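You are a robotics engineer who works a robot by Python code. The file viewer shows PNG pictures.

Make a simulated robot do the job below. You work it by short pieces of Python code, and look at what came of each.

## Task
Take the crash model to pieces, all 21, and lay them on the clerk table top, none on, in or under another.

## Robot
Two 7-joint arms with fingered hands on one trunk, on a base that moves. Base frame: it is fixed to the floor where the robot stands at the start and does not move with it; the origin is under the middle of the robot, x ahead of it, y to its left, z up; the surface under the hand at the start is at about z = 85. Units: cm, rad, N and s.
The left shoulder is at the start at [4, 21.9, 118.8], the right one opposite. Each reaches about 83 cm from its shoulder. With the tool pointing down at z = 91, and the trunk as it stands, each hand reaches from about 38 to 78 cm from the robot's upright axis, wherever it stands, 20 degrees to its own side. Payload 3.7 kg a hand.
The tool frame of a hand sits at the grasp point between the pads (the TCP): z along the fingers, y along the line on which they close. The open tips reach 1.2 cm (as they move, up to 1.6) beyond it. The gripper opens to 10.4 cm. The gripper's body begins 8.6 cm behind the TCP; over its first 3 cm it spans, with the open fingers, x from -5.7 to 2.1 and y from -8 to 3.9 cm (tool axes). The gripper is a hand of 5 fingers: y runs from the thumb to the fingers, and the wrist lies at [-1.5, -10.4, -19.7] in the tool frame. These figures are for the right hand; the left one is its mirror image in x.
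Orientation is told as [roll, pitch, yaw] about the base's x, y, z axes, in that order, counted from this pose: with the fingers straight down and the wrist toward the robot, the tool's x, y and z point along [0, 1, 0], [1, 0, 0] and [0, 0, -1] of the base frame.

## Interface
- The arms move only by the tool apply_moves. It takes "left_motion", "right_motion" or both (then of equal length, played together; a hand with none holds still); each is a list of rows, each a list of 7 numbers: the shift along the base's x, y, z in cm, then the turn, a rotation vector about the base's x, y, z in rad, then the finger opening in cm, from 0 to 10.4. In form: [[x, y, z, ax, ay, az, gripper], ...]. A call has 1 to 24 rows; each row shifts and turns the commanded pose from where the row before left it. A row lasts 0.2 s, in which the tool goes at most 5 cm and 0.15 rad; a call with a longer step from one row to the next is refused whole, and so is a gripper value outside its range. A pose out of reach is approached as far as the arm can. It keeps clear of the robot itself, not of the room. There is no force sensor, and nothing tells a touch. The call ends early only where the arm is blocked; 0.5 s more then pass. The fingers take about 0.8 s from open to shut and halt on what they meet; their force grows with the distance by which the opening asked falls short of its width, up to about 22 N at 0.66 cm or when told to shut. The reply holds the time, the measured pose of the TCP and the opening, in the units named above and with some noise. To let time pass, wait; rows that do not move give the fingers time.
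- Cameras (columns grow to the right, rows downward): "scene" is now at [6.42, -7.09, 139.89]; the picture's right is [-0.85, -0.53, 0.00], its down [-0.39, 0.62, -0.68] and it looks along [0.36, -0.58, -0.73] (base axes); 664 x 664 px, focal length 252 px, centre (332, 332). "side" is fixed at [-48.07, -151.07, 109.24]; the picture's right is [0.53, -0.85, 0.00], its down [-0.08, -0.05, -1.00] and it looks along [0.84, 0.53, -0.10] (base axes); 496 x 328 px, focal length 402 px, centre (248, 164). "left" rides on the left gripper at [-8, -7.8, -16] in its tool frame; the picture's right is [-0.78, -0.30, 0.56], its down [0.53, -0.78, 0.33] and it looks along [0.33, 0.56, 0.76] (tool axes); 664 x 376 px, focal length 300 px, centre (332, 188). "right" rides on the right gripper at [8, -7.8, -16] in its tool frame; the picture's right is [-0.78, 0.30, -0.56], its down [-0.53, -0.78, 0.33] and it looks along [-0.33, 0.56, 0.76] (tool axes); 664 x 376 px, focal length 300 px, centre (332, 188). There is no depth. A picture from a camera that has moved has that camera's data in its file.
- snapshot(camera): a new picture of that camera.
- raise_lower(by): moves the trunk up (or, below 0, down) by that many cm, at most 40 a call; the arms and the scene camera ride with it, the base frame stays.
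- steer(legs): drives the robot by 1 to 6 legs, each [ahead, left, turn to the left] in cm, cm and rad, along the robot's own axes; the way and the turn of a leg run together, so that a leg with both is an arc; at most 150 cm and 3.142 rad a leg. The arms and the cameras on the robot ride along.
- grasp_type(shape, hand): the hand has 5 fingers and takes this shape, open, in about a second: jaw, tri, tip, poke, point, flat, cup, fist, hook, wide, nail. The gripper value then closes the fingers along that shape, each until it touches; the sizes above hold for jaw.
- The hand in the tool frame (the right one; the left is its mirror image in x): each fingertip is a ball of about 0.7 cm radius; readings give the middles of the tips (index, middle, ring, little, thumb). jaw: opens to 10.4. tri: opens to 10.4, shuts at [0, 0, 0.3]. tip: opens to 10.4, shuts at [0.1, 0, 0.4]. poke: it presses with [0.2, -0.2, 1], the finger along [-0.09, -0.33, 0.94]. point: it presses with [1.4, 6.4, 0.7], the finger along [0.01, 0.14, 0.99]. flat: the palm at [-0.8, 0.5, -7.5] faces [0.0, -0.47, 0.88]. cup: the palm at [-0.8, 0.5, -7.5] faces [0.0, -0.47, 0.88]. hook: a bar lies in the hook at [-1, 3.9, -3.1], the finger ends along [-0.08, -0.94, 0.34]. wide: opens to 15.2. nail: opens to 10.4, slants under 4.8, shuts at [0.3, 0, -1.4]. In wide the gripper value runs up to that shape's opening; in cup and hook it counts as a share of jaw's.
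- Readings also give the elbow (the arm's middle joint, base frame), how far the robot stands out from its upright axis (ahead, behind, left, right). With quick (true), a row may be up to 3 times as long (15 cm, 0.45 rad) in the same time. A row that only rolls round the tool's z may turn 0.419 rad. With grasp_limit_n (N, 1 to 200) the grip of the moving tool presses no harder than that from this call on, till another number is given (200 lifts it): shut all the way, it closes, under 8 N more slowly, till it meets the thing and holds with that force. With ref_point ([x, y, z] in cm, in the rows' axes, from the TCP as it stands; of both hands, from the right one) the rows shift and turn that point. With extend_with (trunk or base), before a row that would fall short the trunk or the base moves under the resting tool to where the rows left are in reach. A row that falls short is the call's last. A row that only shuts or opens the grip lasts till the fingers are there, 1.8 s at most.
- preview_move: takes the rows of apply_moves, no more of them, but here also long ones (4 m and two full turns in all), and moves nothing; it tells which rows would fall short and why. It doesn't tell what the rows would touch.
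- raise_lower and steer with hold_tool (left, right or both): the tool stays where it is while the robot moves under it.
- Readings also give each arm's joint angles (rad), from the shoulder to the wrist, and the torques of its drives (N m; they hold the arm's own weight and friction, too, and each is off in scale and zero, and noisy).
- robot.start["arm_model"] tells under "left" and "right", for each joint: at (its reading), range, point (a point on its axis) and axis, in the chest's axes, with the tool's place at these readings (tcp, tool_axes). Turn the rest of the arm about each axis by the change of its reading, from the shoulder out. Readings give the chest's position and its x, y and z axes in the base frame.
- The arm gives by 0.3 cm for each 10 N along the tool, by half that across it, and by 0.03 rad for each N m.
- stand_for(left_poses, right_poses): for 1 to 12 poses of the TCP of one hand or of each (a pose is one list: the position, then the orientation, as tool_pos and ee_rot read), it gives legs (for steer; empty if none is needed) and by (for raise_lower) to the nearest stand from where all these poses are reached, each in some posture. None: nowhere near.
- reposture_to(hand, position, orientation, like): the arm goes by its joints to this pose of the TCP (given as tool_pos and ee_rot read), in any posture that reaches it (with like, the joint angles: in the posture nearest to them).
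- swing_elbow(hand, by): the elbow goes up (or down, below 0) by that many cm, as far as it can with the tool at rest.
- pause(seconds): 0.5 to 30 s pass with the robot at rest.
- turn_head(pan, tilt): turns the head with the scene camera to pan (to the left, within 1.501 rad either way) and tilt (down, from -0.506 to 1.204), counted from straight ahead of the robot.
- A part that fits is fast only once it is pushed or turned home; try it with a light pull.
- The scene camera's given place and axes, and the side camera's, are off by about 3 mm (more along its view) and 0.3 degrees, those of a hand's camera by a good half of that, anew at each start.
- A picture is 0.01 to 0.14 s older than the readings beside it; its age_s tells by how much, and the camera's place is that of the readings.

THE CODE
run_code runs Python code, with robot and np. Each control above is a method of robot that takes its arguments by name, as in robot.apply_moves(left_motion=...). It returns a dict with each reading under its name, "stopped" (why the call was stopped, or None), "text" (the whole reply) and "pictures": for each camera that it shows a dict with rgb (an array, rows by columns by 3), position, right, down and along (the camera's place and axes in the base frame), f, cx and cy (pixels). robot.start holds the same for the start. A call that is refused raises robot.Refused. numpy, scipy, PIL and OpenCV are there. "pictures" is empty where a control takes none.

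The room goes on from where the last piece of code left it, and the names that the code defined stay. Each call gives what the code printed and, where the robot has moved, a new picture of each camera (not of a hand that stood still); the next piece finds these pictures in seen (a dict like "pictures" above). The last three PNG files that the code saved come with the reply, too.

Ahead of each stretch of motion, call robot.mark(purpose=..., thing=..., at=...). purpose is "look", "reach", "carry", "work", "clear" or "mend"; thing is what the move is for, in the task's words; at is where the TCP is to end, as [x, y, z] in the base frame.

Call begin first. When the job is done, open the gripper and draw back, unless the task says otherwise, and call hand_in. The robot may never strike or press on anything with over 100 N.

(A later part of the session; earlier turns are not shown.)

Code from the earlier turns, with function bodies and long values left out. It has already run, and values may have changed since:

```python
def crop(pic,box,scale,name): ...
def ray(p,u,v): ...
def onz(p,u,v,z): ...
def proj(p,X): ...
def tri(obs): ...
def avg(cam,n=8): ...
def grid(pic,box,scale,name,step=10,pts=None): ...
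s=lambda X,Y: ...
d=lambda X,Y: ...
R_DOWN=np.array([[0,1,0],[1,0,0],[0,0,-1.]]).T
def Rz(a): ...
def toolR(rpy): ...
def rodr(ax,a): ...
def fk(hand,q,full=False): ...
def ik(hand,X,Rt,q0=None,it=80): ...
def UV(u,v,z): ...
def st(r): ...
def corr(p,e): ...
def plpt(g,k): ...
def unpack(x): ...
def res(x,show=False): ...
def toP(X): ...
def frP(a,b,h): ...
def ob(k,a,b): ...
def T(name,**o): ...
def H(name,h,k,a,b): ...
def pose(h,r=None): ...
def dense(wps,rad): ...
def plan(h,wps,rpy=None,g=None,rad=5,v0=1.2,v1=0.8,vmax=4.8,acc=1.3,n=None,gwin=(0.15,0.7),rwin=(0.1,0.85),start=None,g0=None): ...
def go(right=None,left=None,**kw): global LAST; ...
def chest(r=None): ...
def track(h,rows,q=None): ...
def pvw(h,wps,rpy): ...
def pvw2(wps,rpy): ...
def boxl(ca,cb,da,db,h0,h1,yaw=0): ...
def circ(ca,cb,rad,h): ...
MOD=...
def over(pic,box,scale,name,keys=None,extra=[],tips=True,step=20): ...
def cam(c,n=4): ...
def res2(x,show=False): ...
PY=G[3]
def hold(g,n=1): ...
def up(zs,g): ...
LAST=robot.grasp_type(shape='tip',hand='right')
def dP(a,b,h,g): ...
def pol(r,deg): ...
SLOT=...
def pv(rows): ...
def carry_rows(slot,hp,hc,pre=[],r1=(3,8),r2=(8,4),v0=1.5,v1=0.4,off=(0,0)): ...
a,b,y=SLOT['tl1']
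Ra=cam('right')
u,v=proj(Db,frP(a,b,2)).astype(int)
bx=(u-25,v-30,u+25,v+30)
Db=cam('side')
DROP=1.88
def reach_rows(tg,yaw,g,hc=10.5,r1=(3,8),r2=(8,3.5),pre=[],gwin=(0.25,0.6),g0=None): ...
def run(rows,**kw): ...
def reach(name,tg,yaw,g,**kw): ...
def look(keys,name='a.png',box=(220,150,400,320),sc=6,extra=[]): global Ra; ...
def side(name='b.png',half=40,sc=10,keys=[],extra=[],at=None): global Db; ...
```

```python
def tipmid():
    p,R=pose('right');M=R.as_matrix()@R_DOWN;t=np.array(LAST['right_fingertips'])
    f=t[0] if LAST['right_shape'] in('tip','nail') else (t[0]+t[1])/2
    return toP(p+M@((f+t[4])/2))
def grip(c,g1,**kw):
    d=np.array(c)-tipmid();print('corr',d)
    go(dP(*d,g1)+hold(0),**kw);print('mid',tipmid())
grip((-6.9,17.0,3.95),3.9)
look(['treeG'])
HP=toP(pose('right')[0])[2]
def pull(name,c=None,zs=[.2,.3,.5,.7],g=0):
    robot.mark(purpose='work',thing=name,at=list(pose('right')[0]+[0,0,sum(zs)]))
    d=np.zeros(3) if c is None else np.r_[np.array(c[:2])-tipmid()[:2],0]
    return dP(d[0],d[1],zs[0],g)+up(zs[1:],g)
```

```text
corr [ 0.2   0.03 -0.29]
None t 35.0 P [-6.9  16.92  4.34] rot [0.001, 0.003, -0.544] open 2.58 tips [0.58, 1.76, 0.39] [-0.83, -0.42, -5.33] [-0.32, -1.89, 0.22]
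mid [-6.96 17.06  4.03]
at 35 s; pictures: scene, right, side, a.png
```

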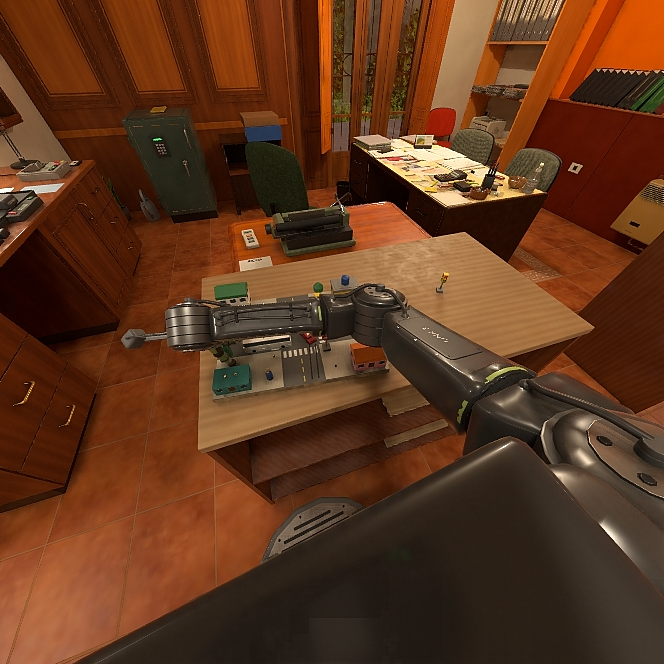

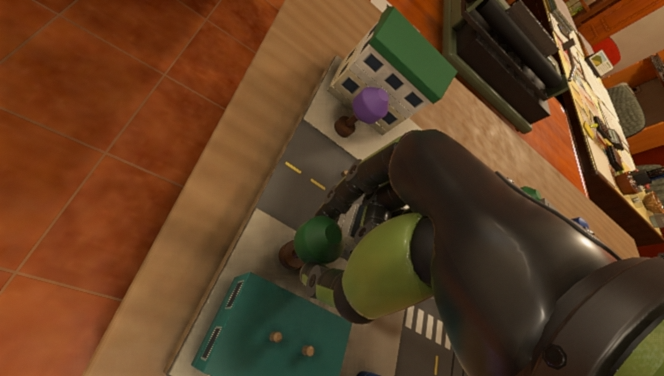

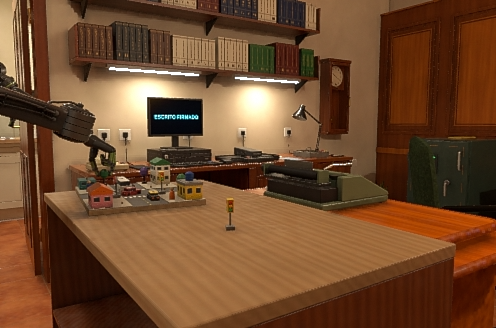

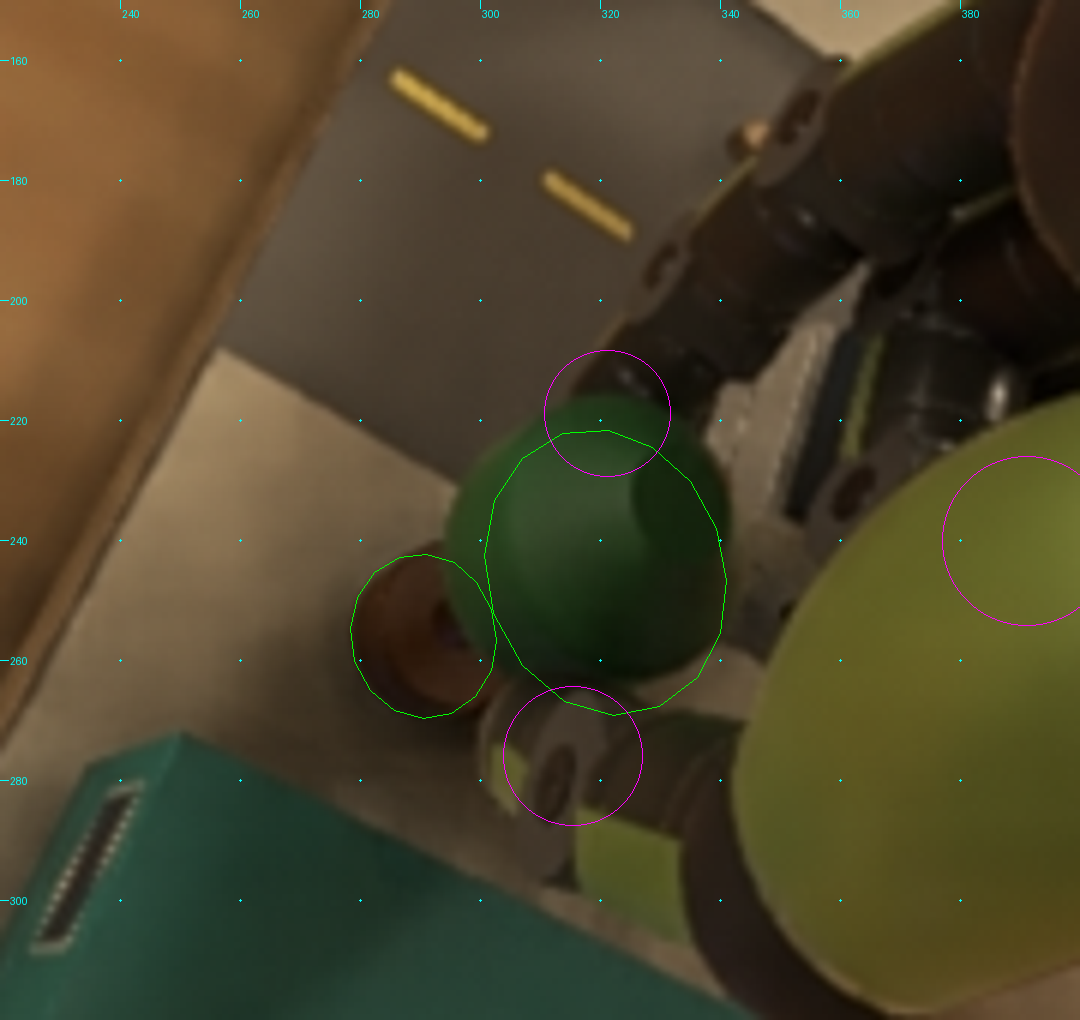

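```python
robot.mark(purpose='work',thing='green tree',at=list(frP(-7,16.8,6)))
go(dP(-0.2,-0.15,0.1,0)+up([.2,.3,.5,.7],0))
look(['treeG']);side()
```

```text
None t 36.5 P [-6.9  16.82  6.07] rot [0.002, 0.001, -0.541] open 2.34 tips [0.41, 1.9, 0.38] [-0.81, -0.26, -5.87] [0.35, -1.92, 0.29]
at 36 s; pictures: scene, right, side, a.png, b.png
```

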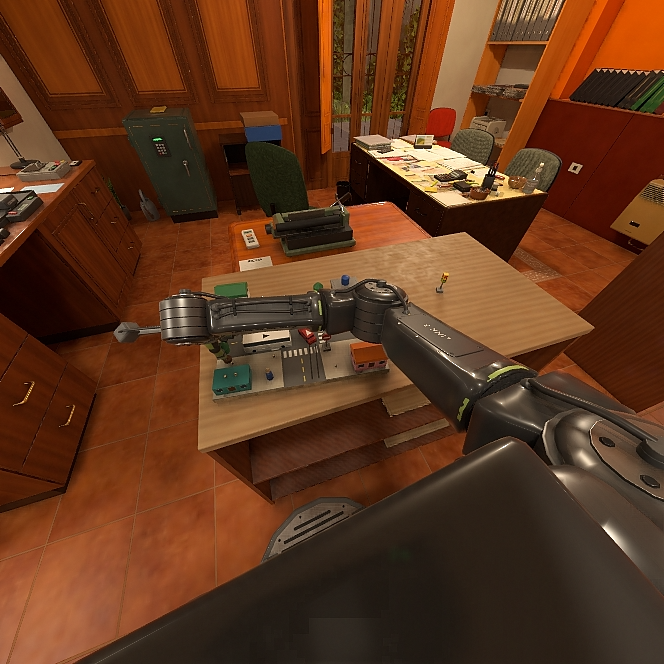

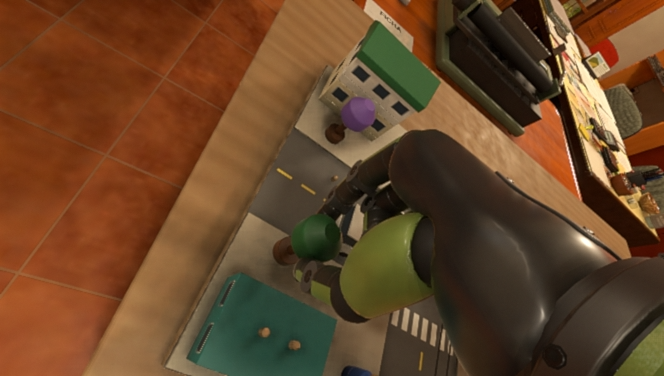

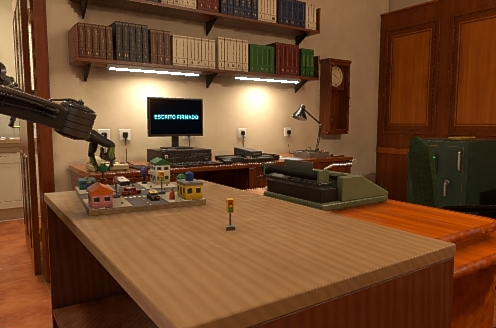

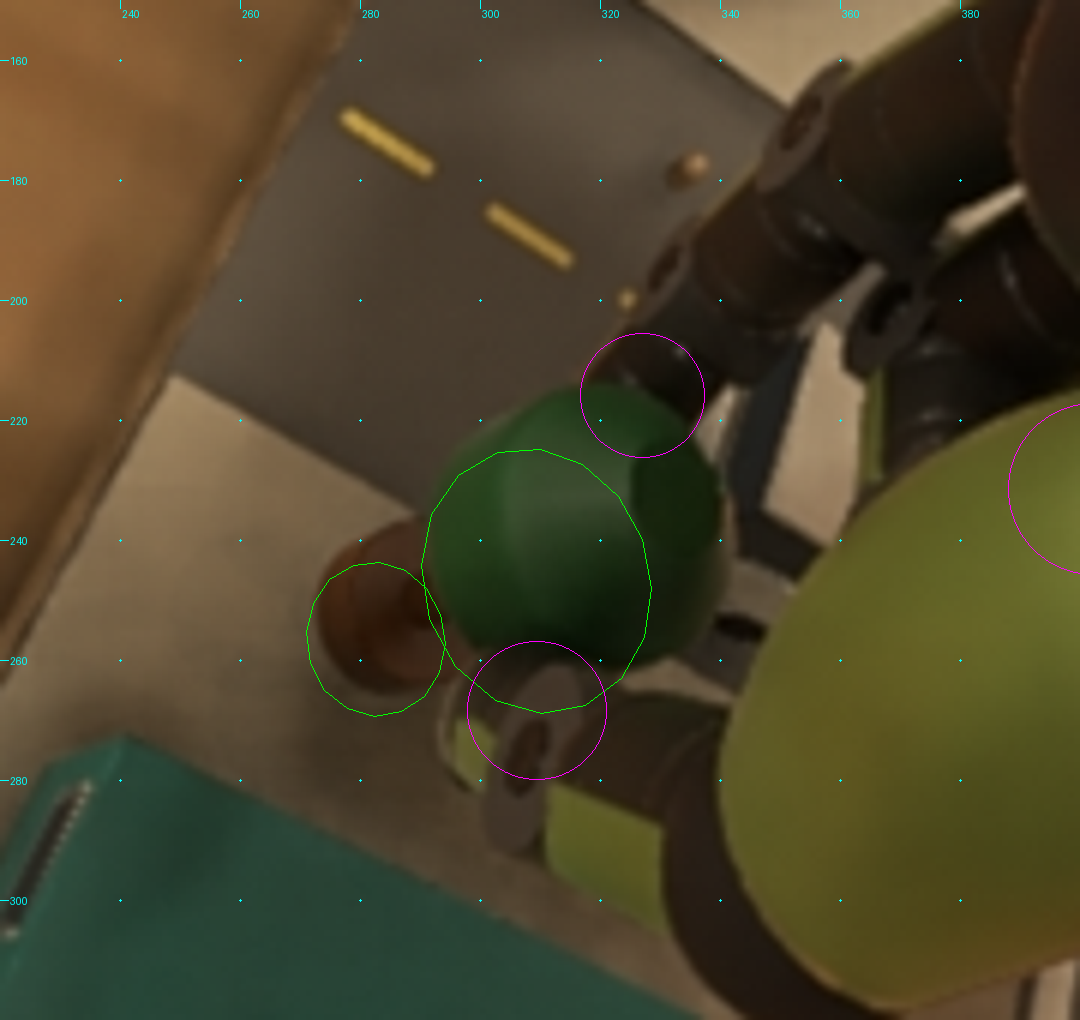

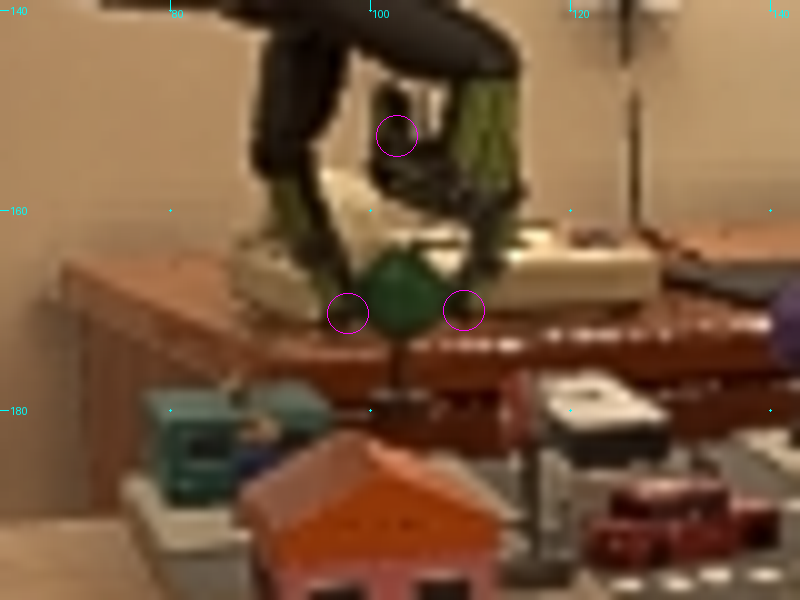

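```python
def carry(name,key,hp,hc,pre=[],**kw):
    a,b,y=SLOT[key]
    rows=carry_rows(SLOT[key],hp,hc,pre=pre,**kw)
    robot.mark(purpose='carry',thing=name,at=list(frP(a,b,hp)))
    run(rows)
carry('green tree','treeG',HP-DROP+0.1,13.5)
a,b,y=SLOT['treeG']
look([],extra=circ(a,b,1,-DROP));side(half=30,sc=14,extra=circ(a,b,1,-DROP))
```

```text
None t 41.2 P [  7.96 -54.15   2.47] rot [0.004, 0.003, -0.97] open 2.2 tips [-0.04, 1.78, 0.42] [-0.81, -0.26, -5.87] [-0.23, -1.92, 0.21]
at 41 s; pictures: scene, right, side, a.png, b.png
```

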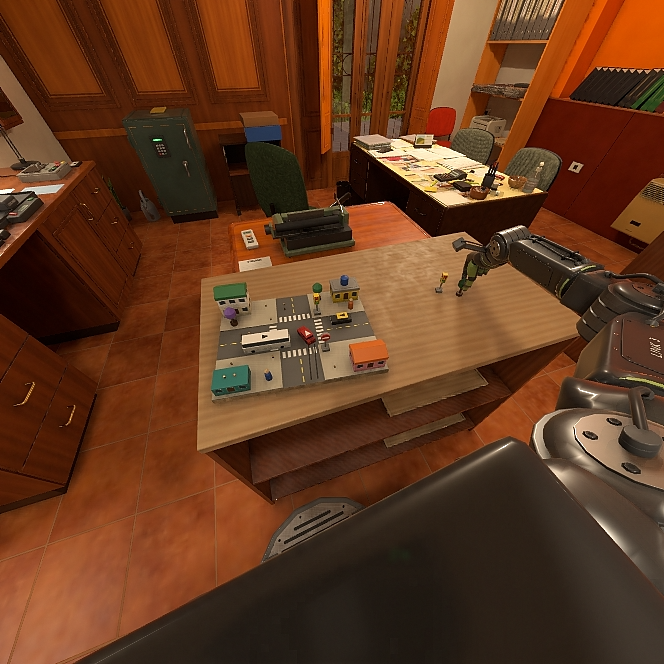

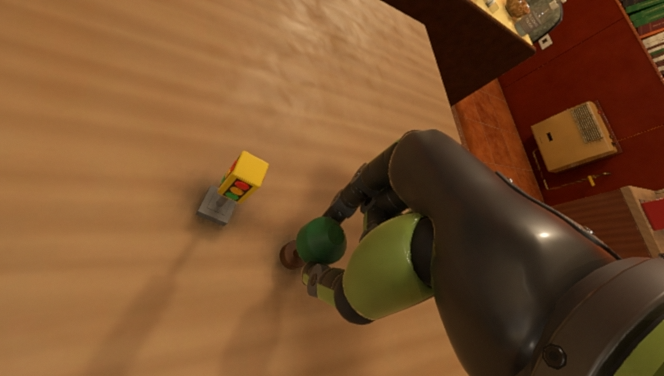

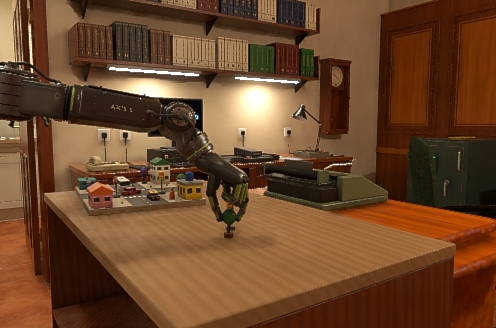

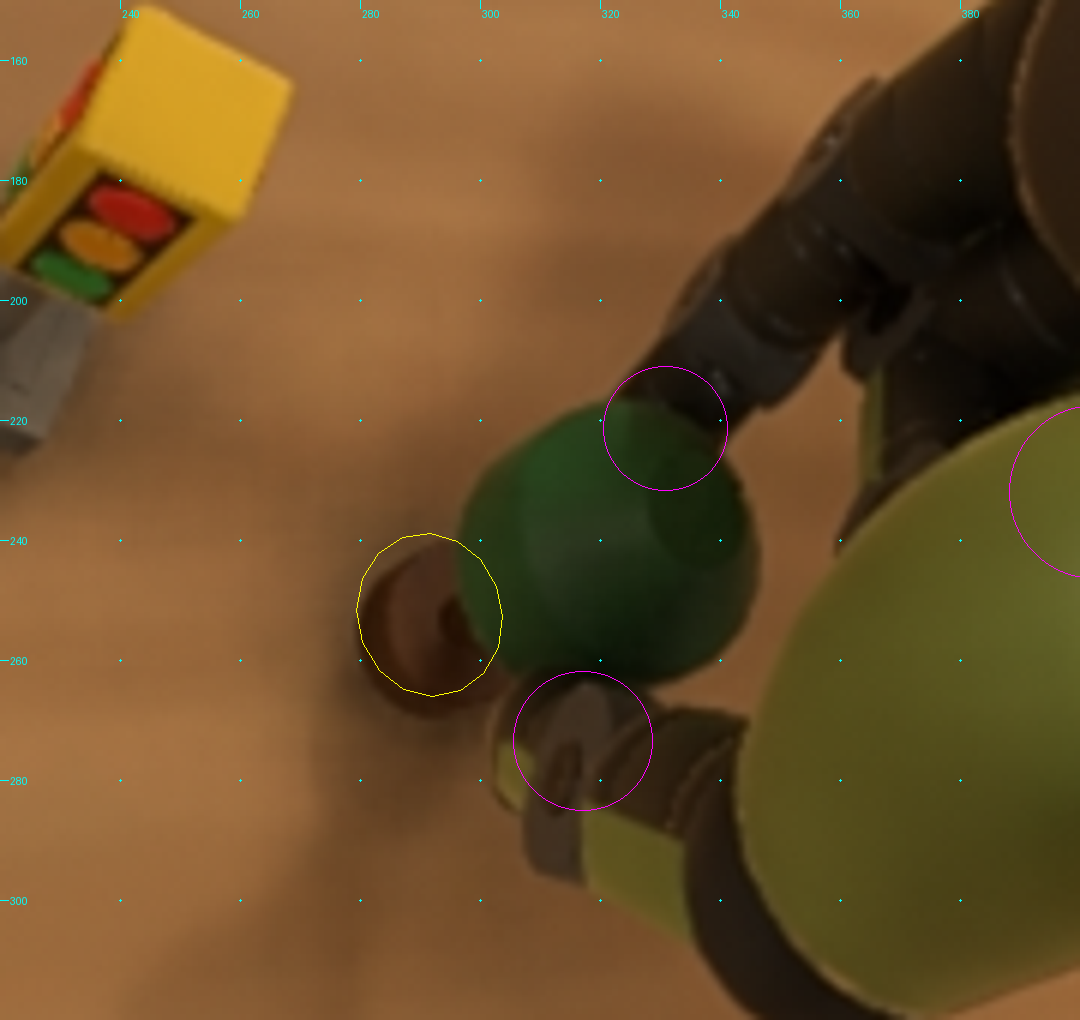

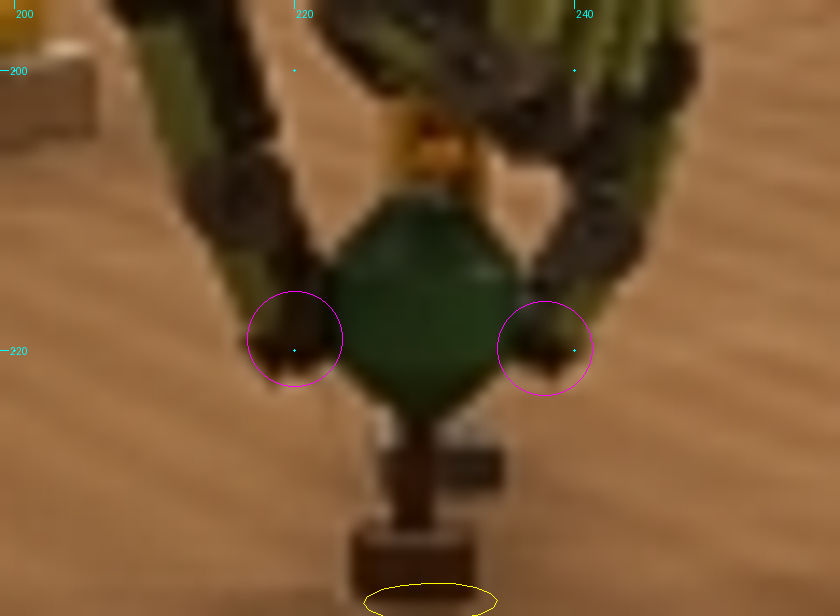

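```python
def release(name,g,dz=-0.1):
    robot.mark(purpose='clear',thing=name,at=list(pose('right')[0]+[0,0,3]))
    go((up([dz],0) if abs(dz)>0.04 else [])+hold(g))
release('green tree',4.4,-0.15)
side('c.png',half=30,sc=14,extra=circ(a,b,1,-DROP))
reach('blue figure',(-12.8,7.98,1.6),0,3.2)
look(['figB']);side()
```

```text
None t 43.5 P [  8.04 -53.83   2.14] rot [0.004, 0.003, -0.97] open 4.52 tips [-0.01, 2.89, 0.38] [-0.75, -0.4, -4.75] [-0.08, -3.07, 0.28]
None t 48.5 P [-12.6    8.04   1.72] rot [-0.004, 0.0, -0.541] open 3.03 tips [0.0, 2.33, 0.45] [-0.92, -0.42, -4.61] [-0.05, -2.36, 0.3]
at 49 s; pictures: scene, right, side, c.png, a.png, b.png
```

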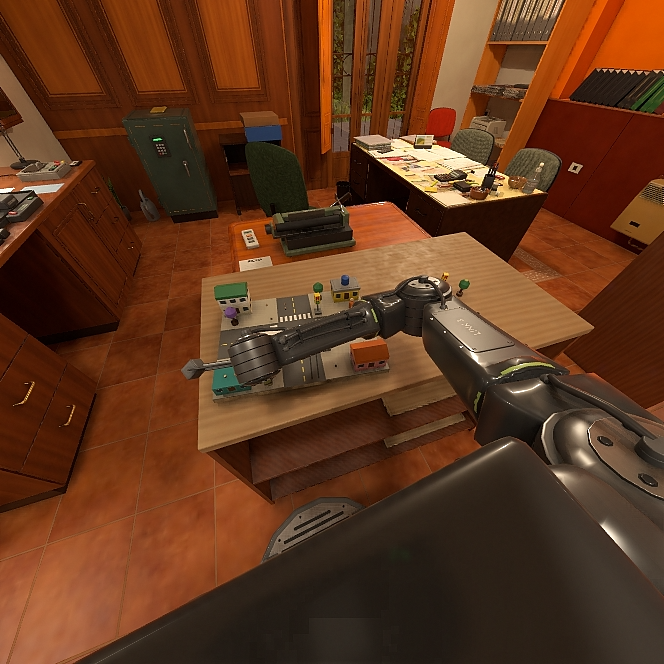

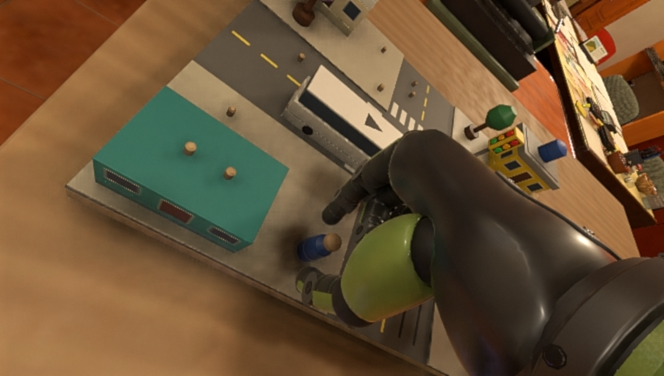

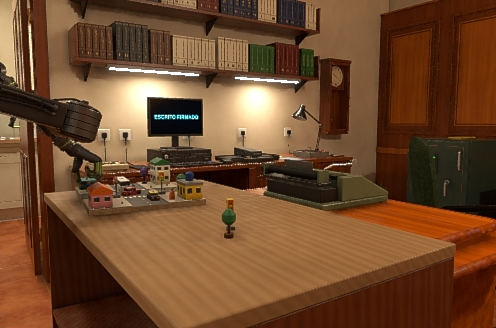

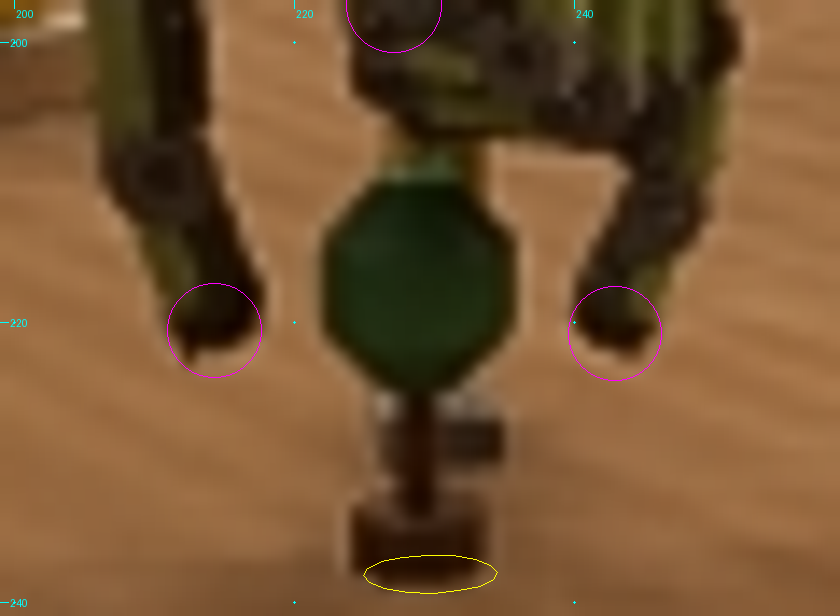

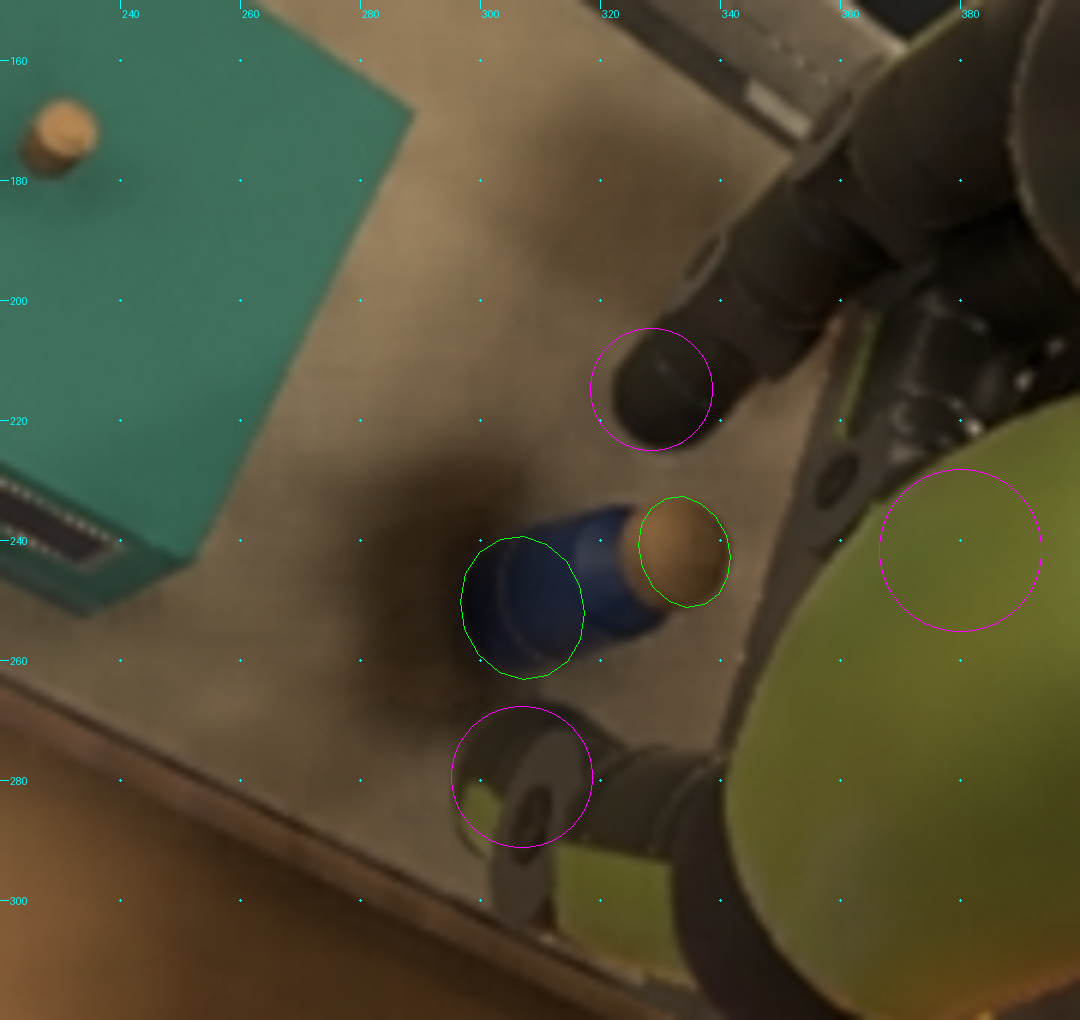

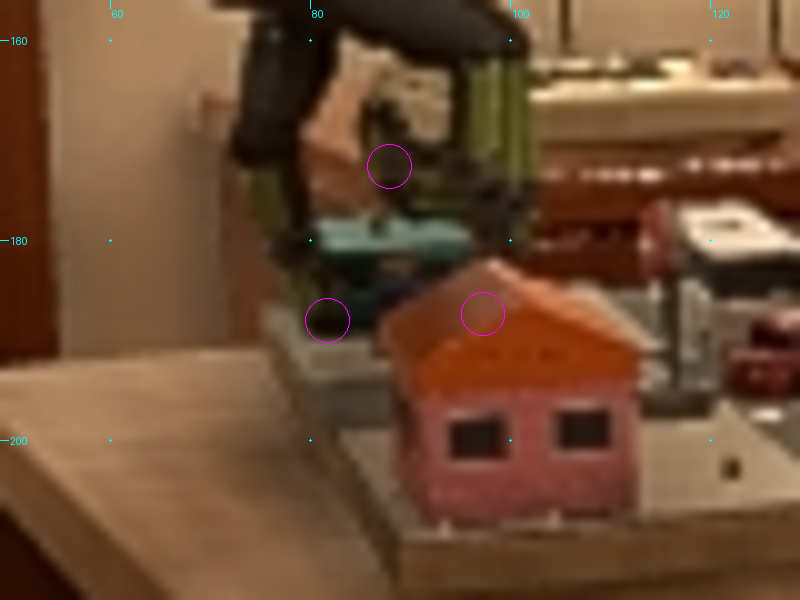

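```python
DROP=1.95
grip((-12.85,8.0,1.15),2.7,grasp_limit_n=14)
HP=toP(pose('right')[0])[2]
look(['figB'])
go(pull('blue figure',(-12.85,8.0)))
look(['figB'],'b.png')
```

```text
corr [-0.24 -0.01 -0.19]
None t 50.4 P [-12.87   7.79   1.71] rot [-0.004, 0.0, -0.541] open 0.86 tips [1.18, 0.74, 0.4] [-0.85, -0.42, -5.19] [-0.61, -0.96, 0.08]
mid [-12.98   8.08   1.47]
None t 51.7 P [-12.77   7.77   3.37] rot [-0.004, -0.001, -0.538] open 0.86 tips [0.05, 1.1, 0.48] [-0.92, -0.15, -5.84] [0.26, -1.47, 0.27]
at 52 s; pictures: scene, right, side, a.png, b.png
```

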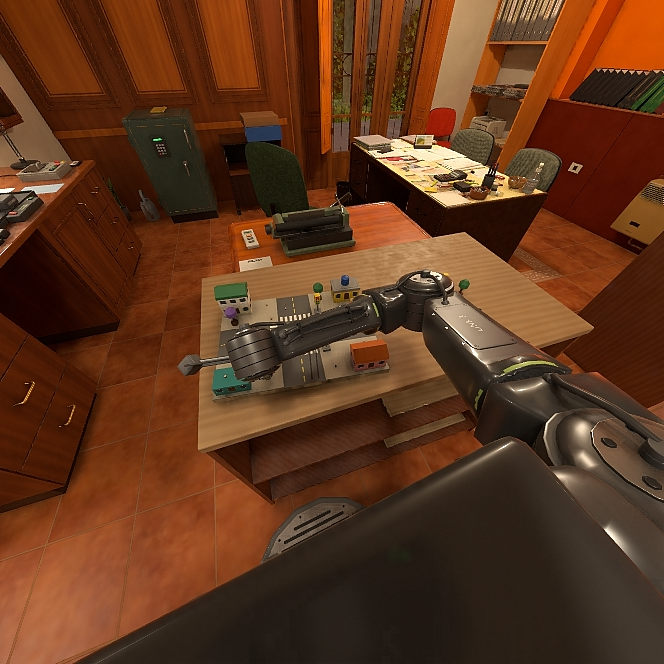

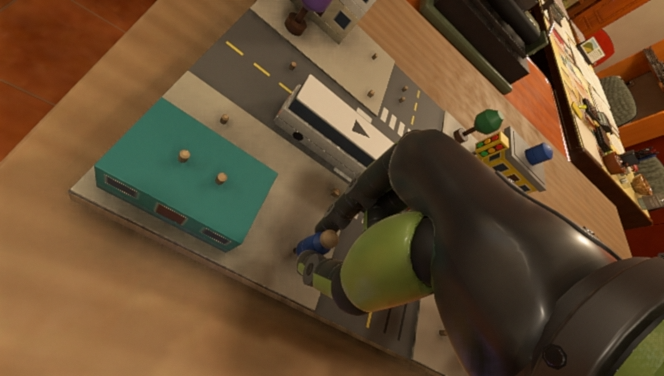

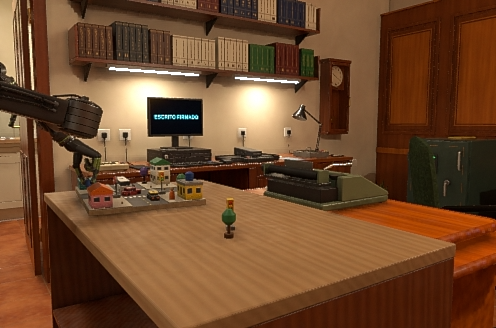

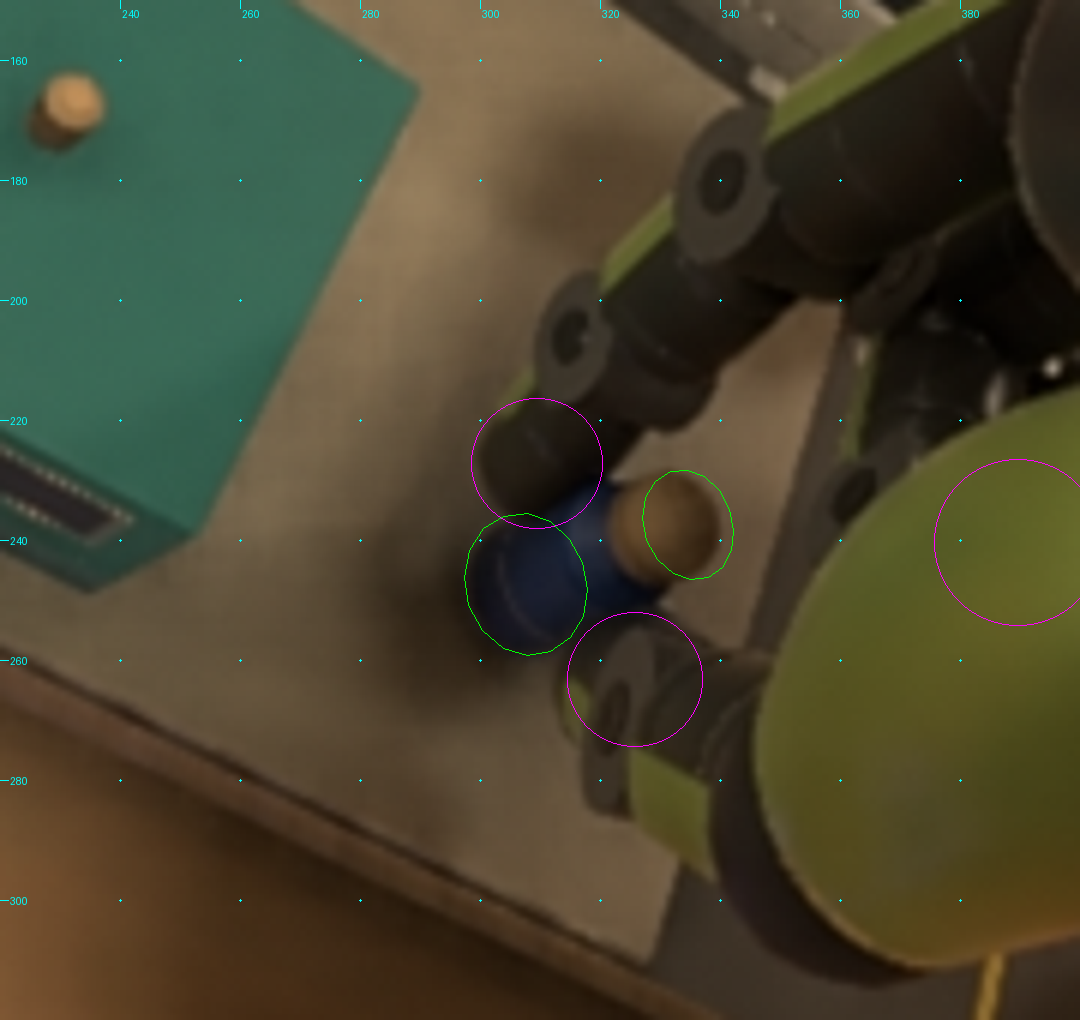

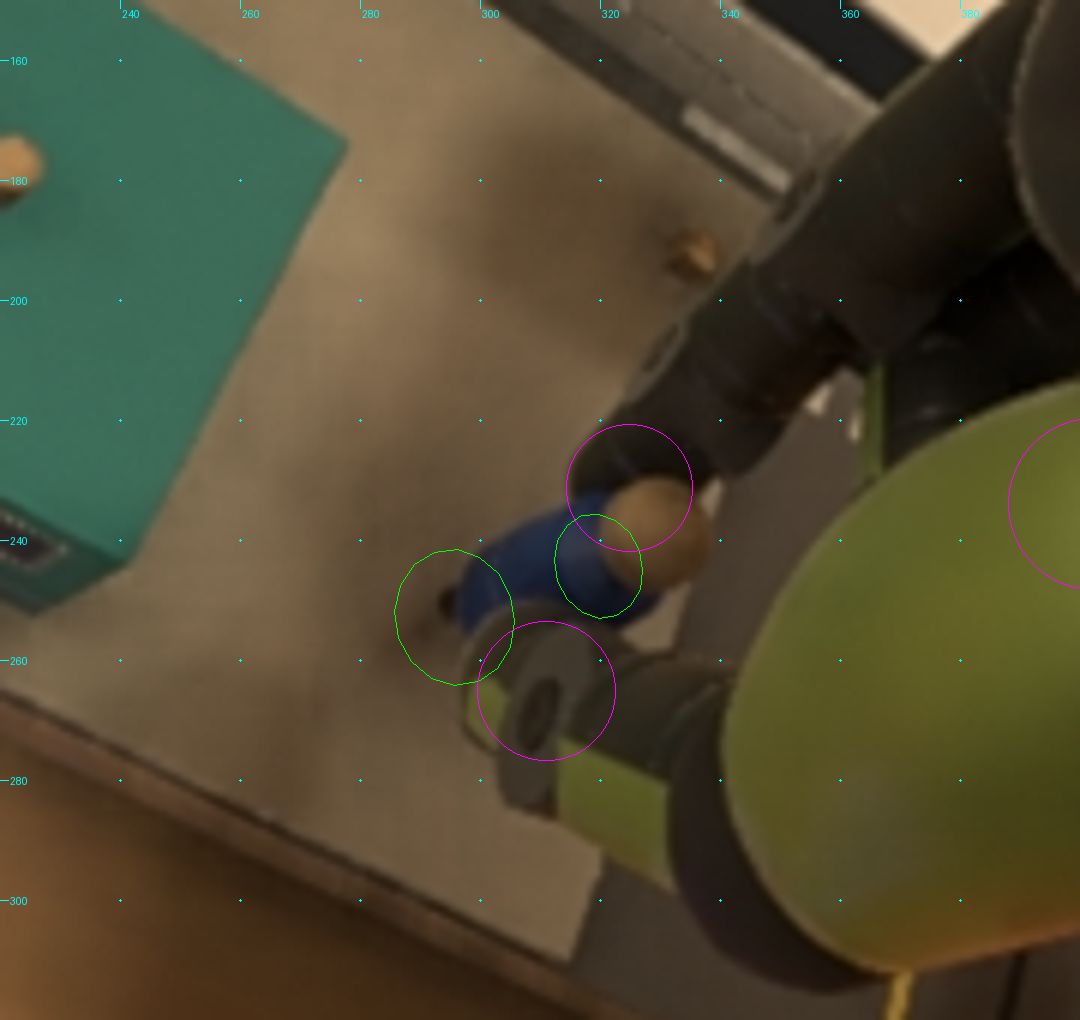

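```python
carry('blue figure','figB',HP-DROP+0.05,10)
a,b,y=SLOT['figB']
look([],extra=circ(a,b,.8,-DROP));side(half=30,sc=14,extra=circ(a,b,.8,-DROP))
```

```text
None t 56.3 P [  1.07 -49.03  -0.24] rot [-0.003, 0.001, -0.961] open 0.85 tips [0.06, 1.05, 0.39] [-0.92, -0.15, -5.84] [0.29, -1.41, 0.32]
at 56 s; pictures: scene, right, side, a.png, b.png
```

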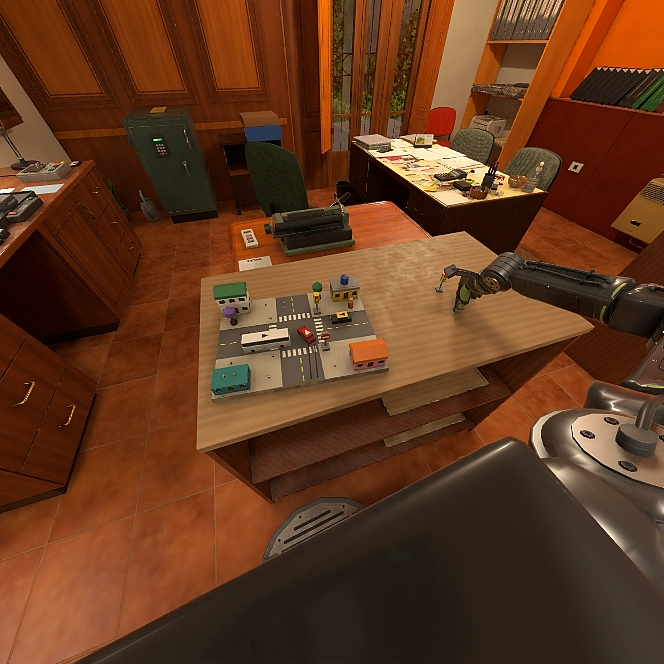

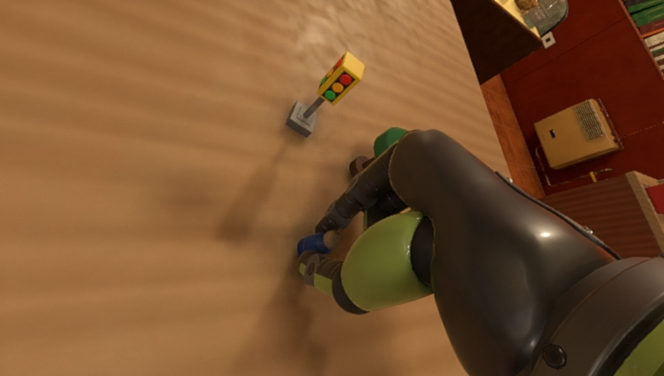

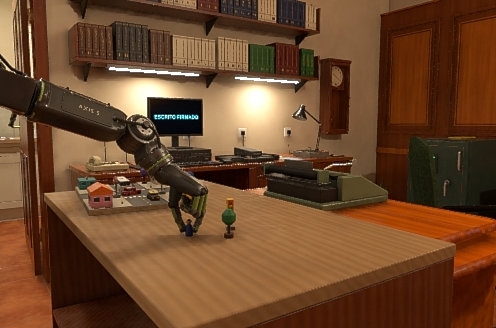

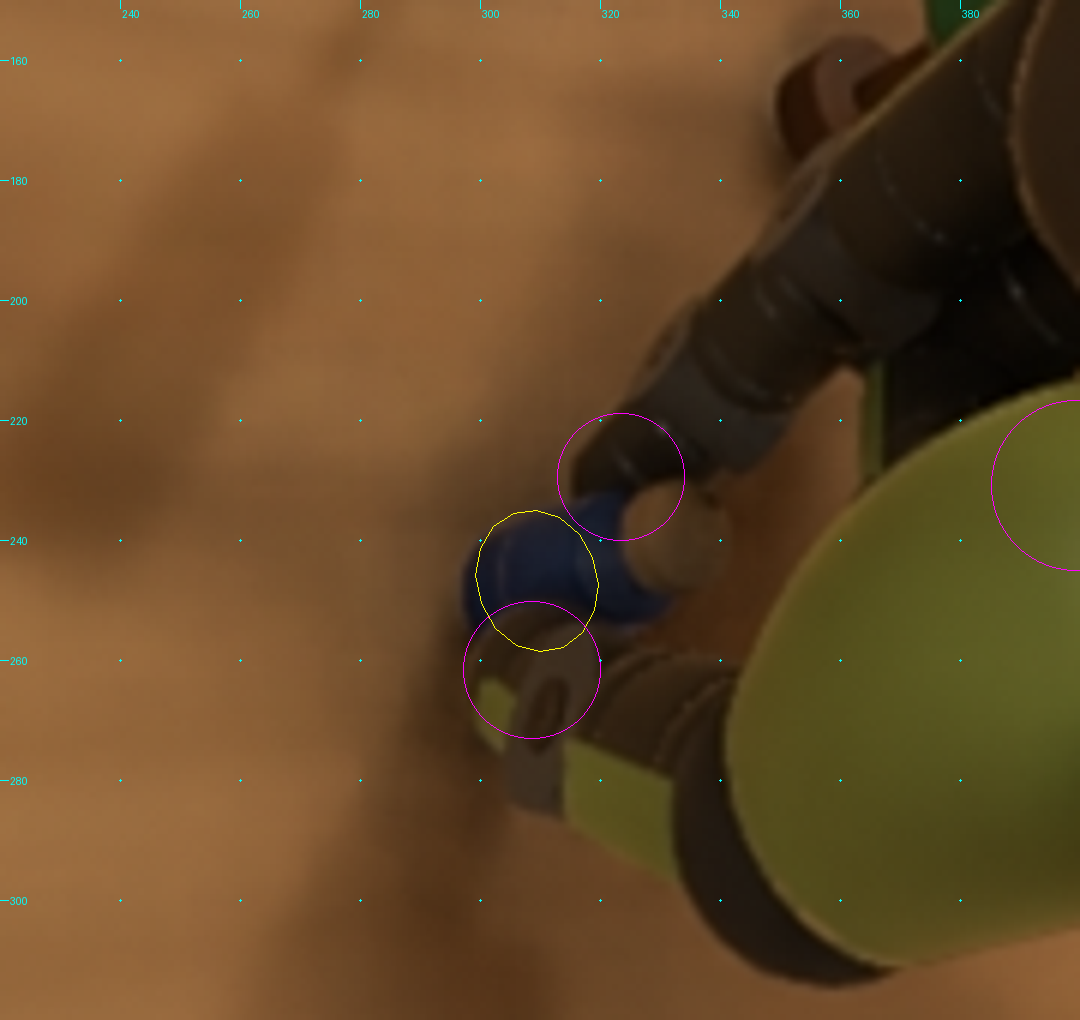

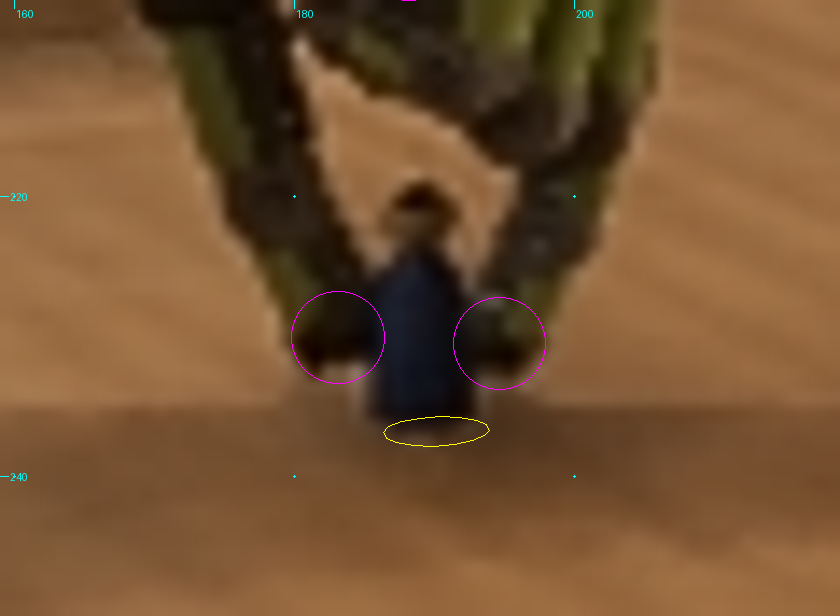

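```python
SLOT['tl2']=pol(65,37);SLOT['treeG2']=pol(65,42.5);SLOT['stop']=pol(65,48);SLOT['treeP']=pol(65,53.5)
release('blue figure',3.2,-0.05)
MOD['tl2']=boxl(6.77,-6.83,1.5,1.5,4.0,7)+boxl(6.77,-6.83,2,2,0,0.8)
reach('far traffic light',(6.77,-6.83,5.5),0,3.2,hc=10.5)
look(['tl2']);side()
```

```text
None t 57.8 P [  1.06 -48.92  -0.37] rot [-0.003, 0.001, -0.961] open 3.34 tips [-0.01, 2.39, 0.39] [-0.89, -0.36, -4.87] [-0.07, -2.32, 0.32]
None t 61.9 P [ 7.05 -7.01  5.52] rot [-0.003, -0.001, -0.533] open 3.3 tips [-0.05, 2.27, 0.41] [-0.91, -0.38, -4.71] [-0.07, -2.32, 0.32]
at 62 s; pictures: scene, right, side, a.png, b.png
```

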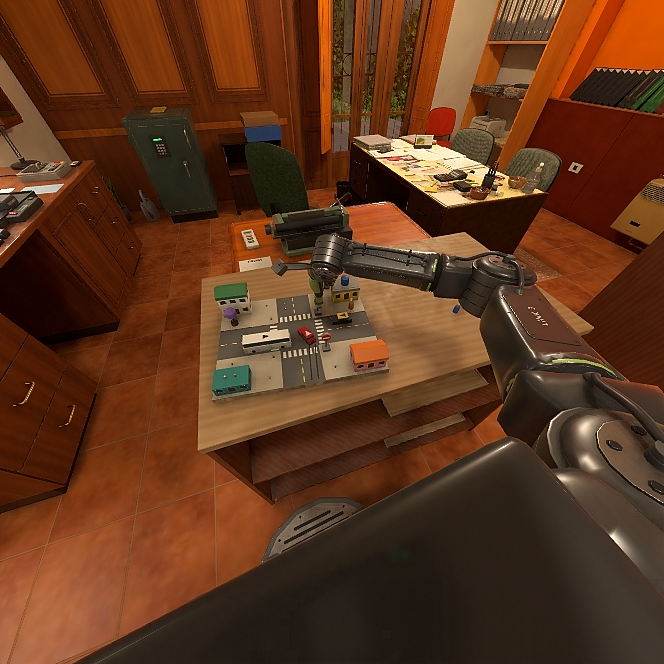

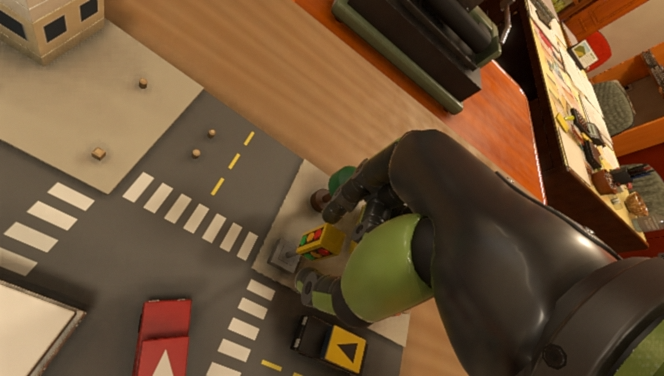

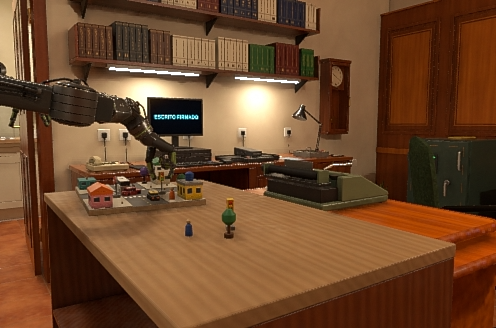

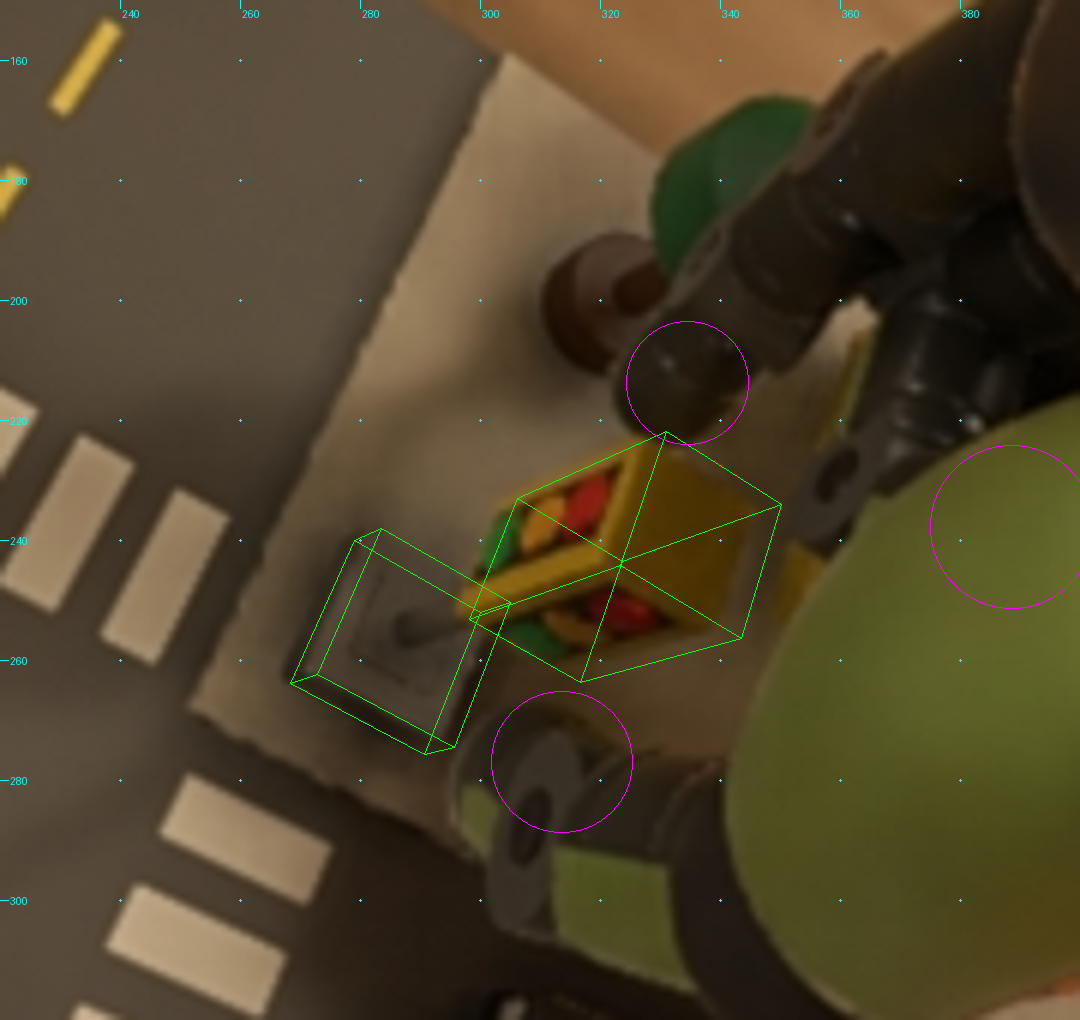

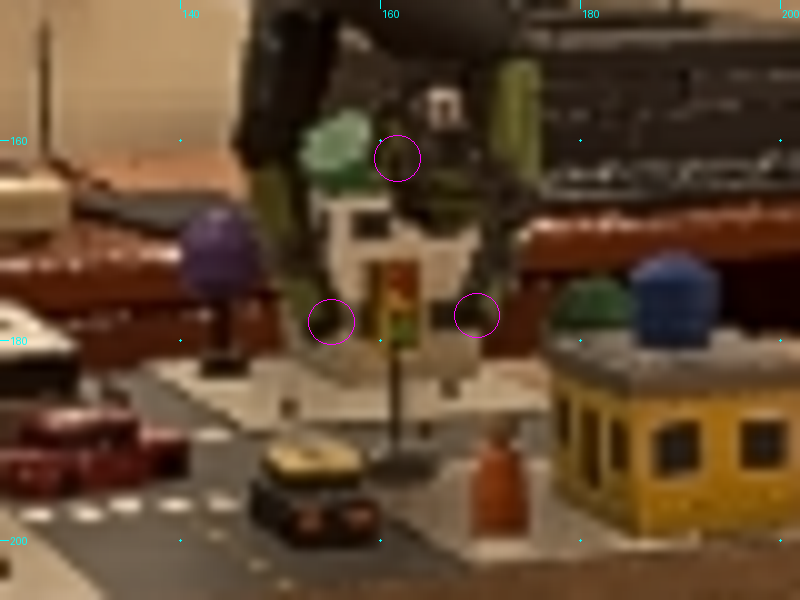

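```python
grip((6.8,-6.75,5.15),2.7,grasp_limit_n=18)
HP=toP(pose('right')[0])[2]
look(['tl2'],'c.png')
def prepull(c,zs=[.15,.3,.5]):
    d=np.clip(np.array(c[:2])-tipmid()[:2],-.3,.3)
    return dP(d[0],d[1],zs[0],0)+up(zs[1:],0)
assert 0.6<LAST['right_opening']<1.6
carry('far traffic light','tl2',HP-DROP+0.05,13.5,pre=prepull((6.75,-6.8)),v0=0.7)
a,b,y=SLOT['tl2']
look([],extra=boxl(a,b,2,2,-DROP,-DROP,y));side(half=36,sc=12,extra=boxl(a,b,2,2,-DROP,-DROP,y))
```

```text
corr [-0.22  0.32 -0.  ]
None t 63.4 P [ 6.58 -6.58  5.67] rot [-0.003, -0.001, -0.533] open 1.31 tips [0.12, 1.12, 0.33] [-0.87, -0.34, -4.88] [0.02, -1.28, 0.3]
mid [ 6.5  -6.51  5.35]
None t 68.6 P [  4.46 -59.18   3.72] rot [0.007, 0.001, -1.055] open 1.13 tips [0.12, 1.2, 0.44] [-0.9, -0.19, -5.83] [0.18, -1.24, 0.18]
at 69 s; pictures: scene, right, side, c.png, a.png, b.png
```

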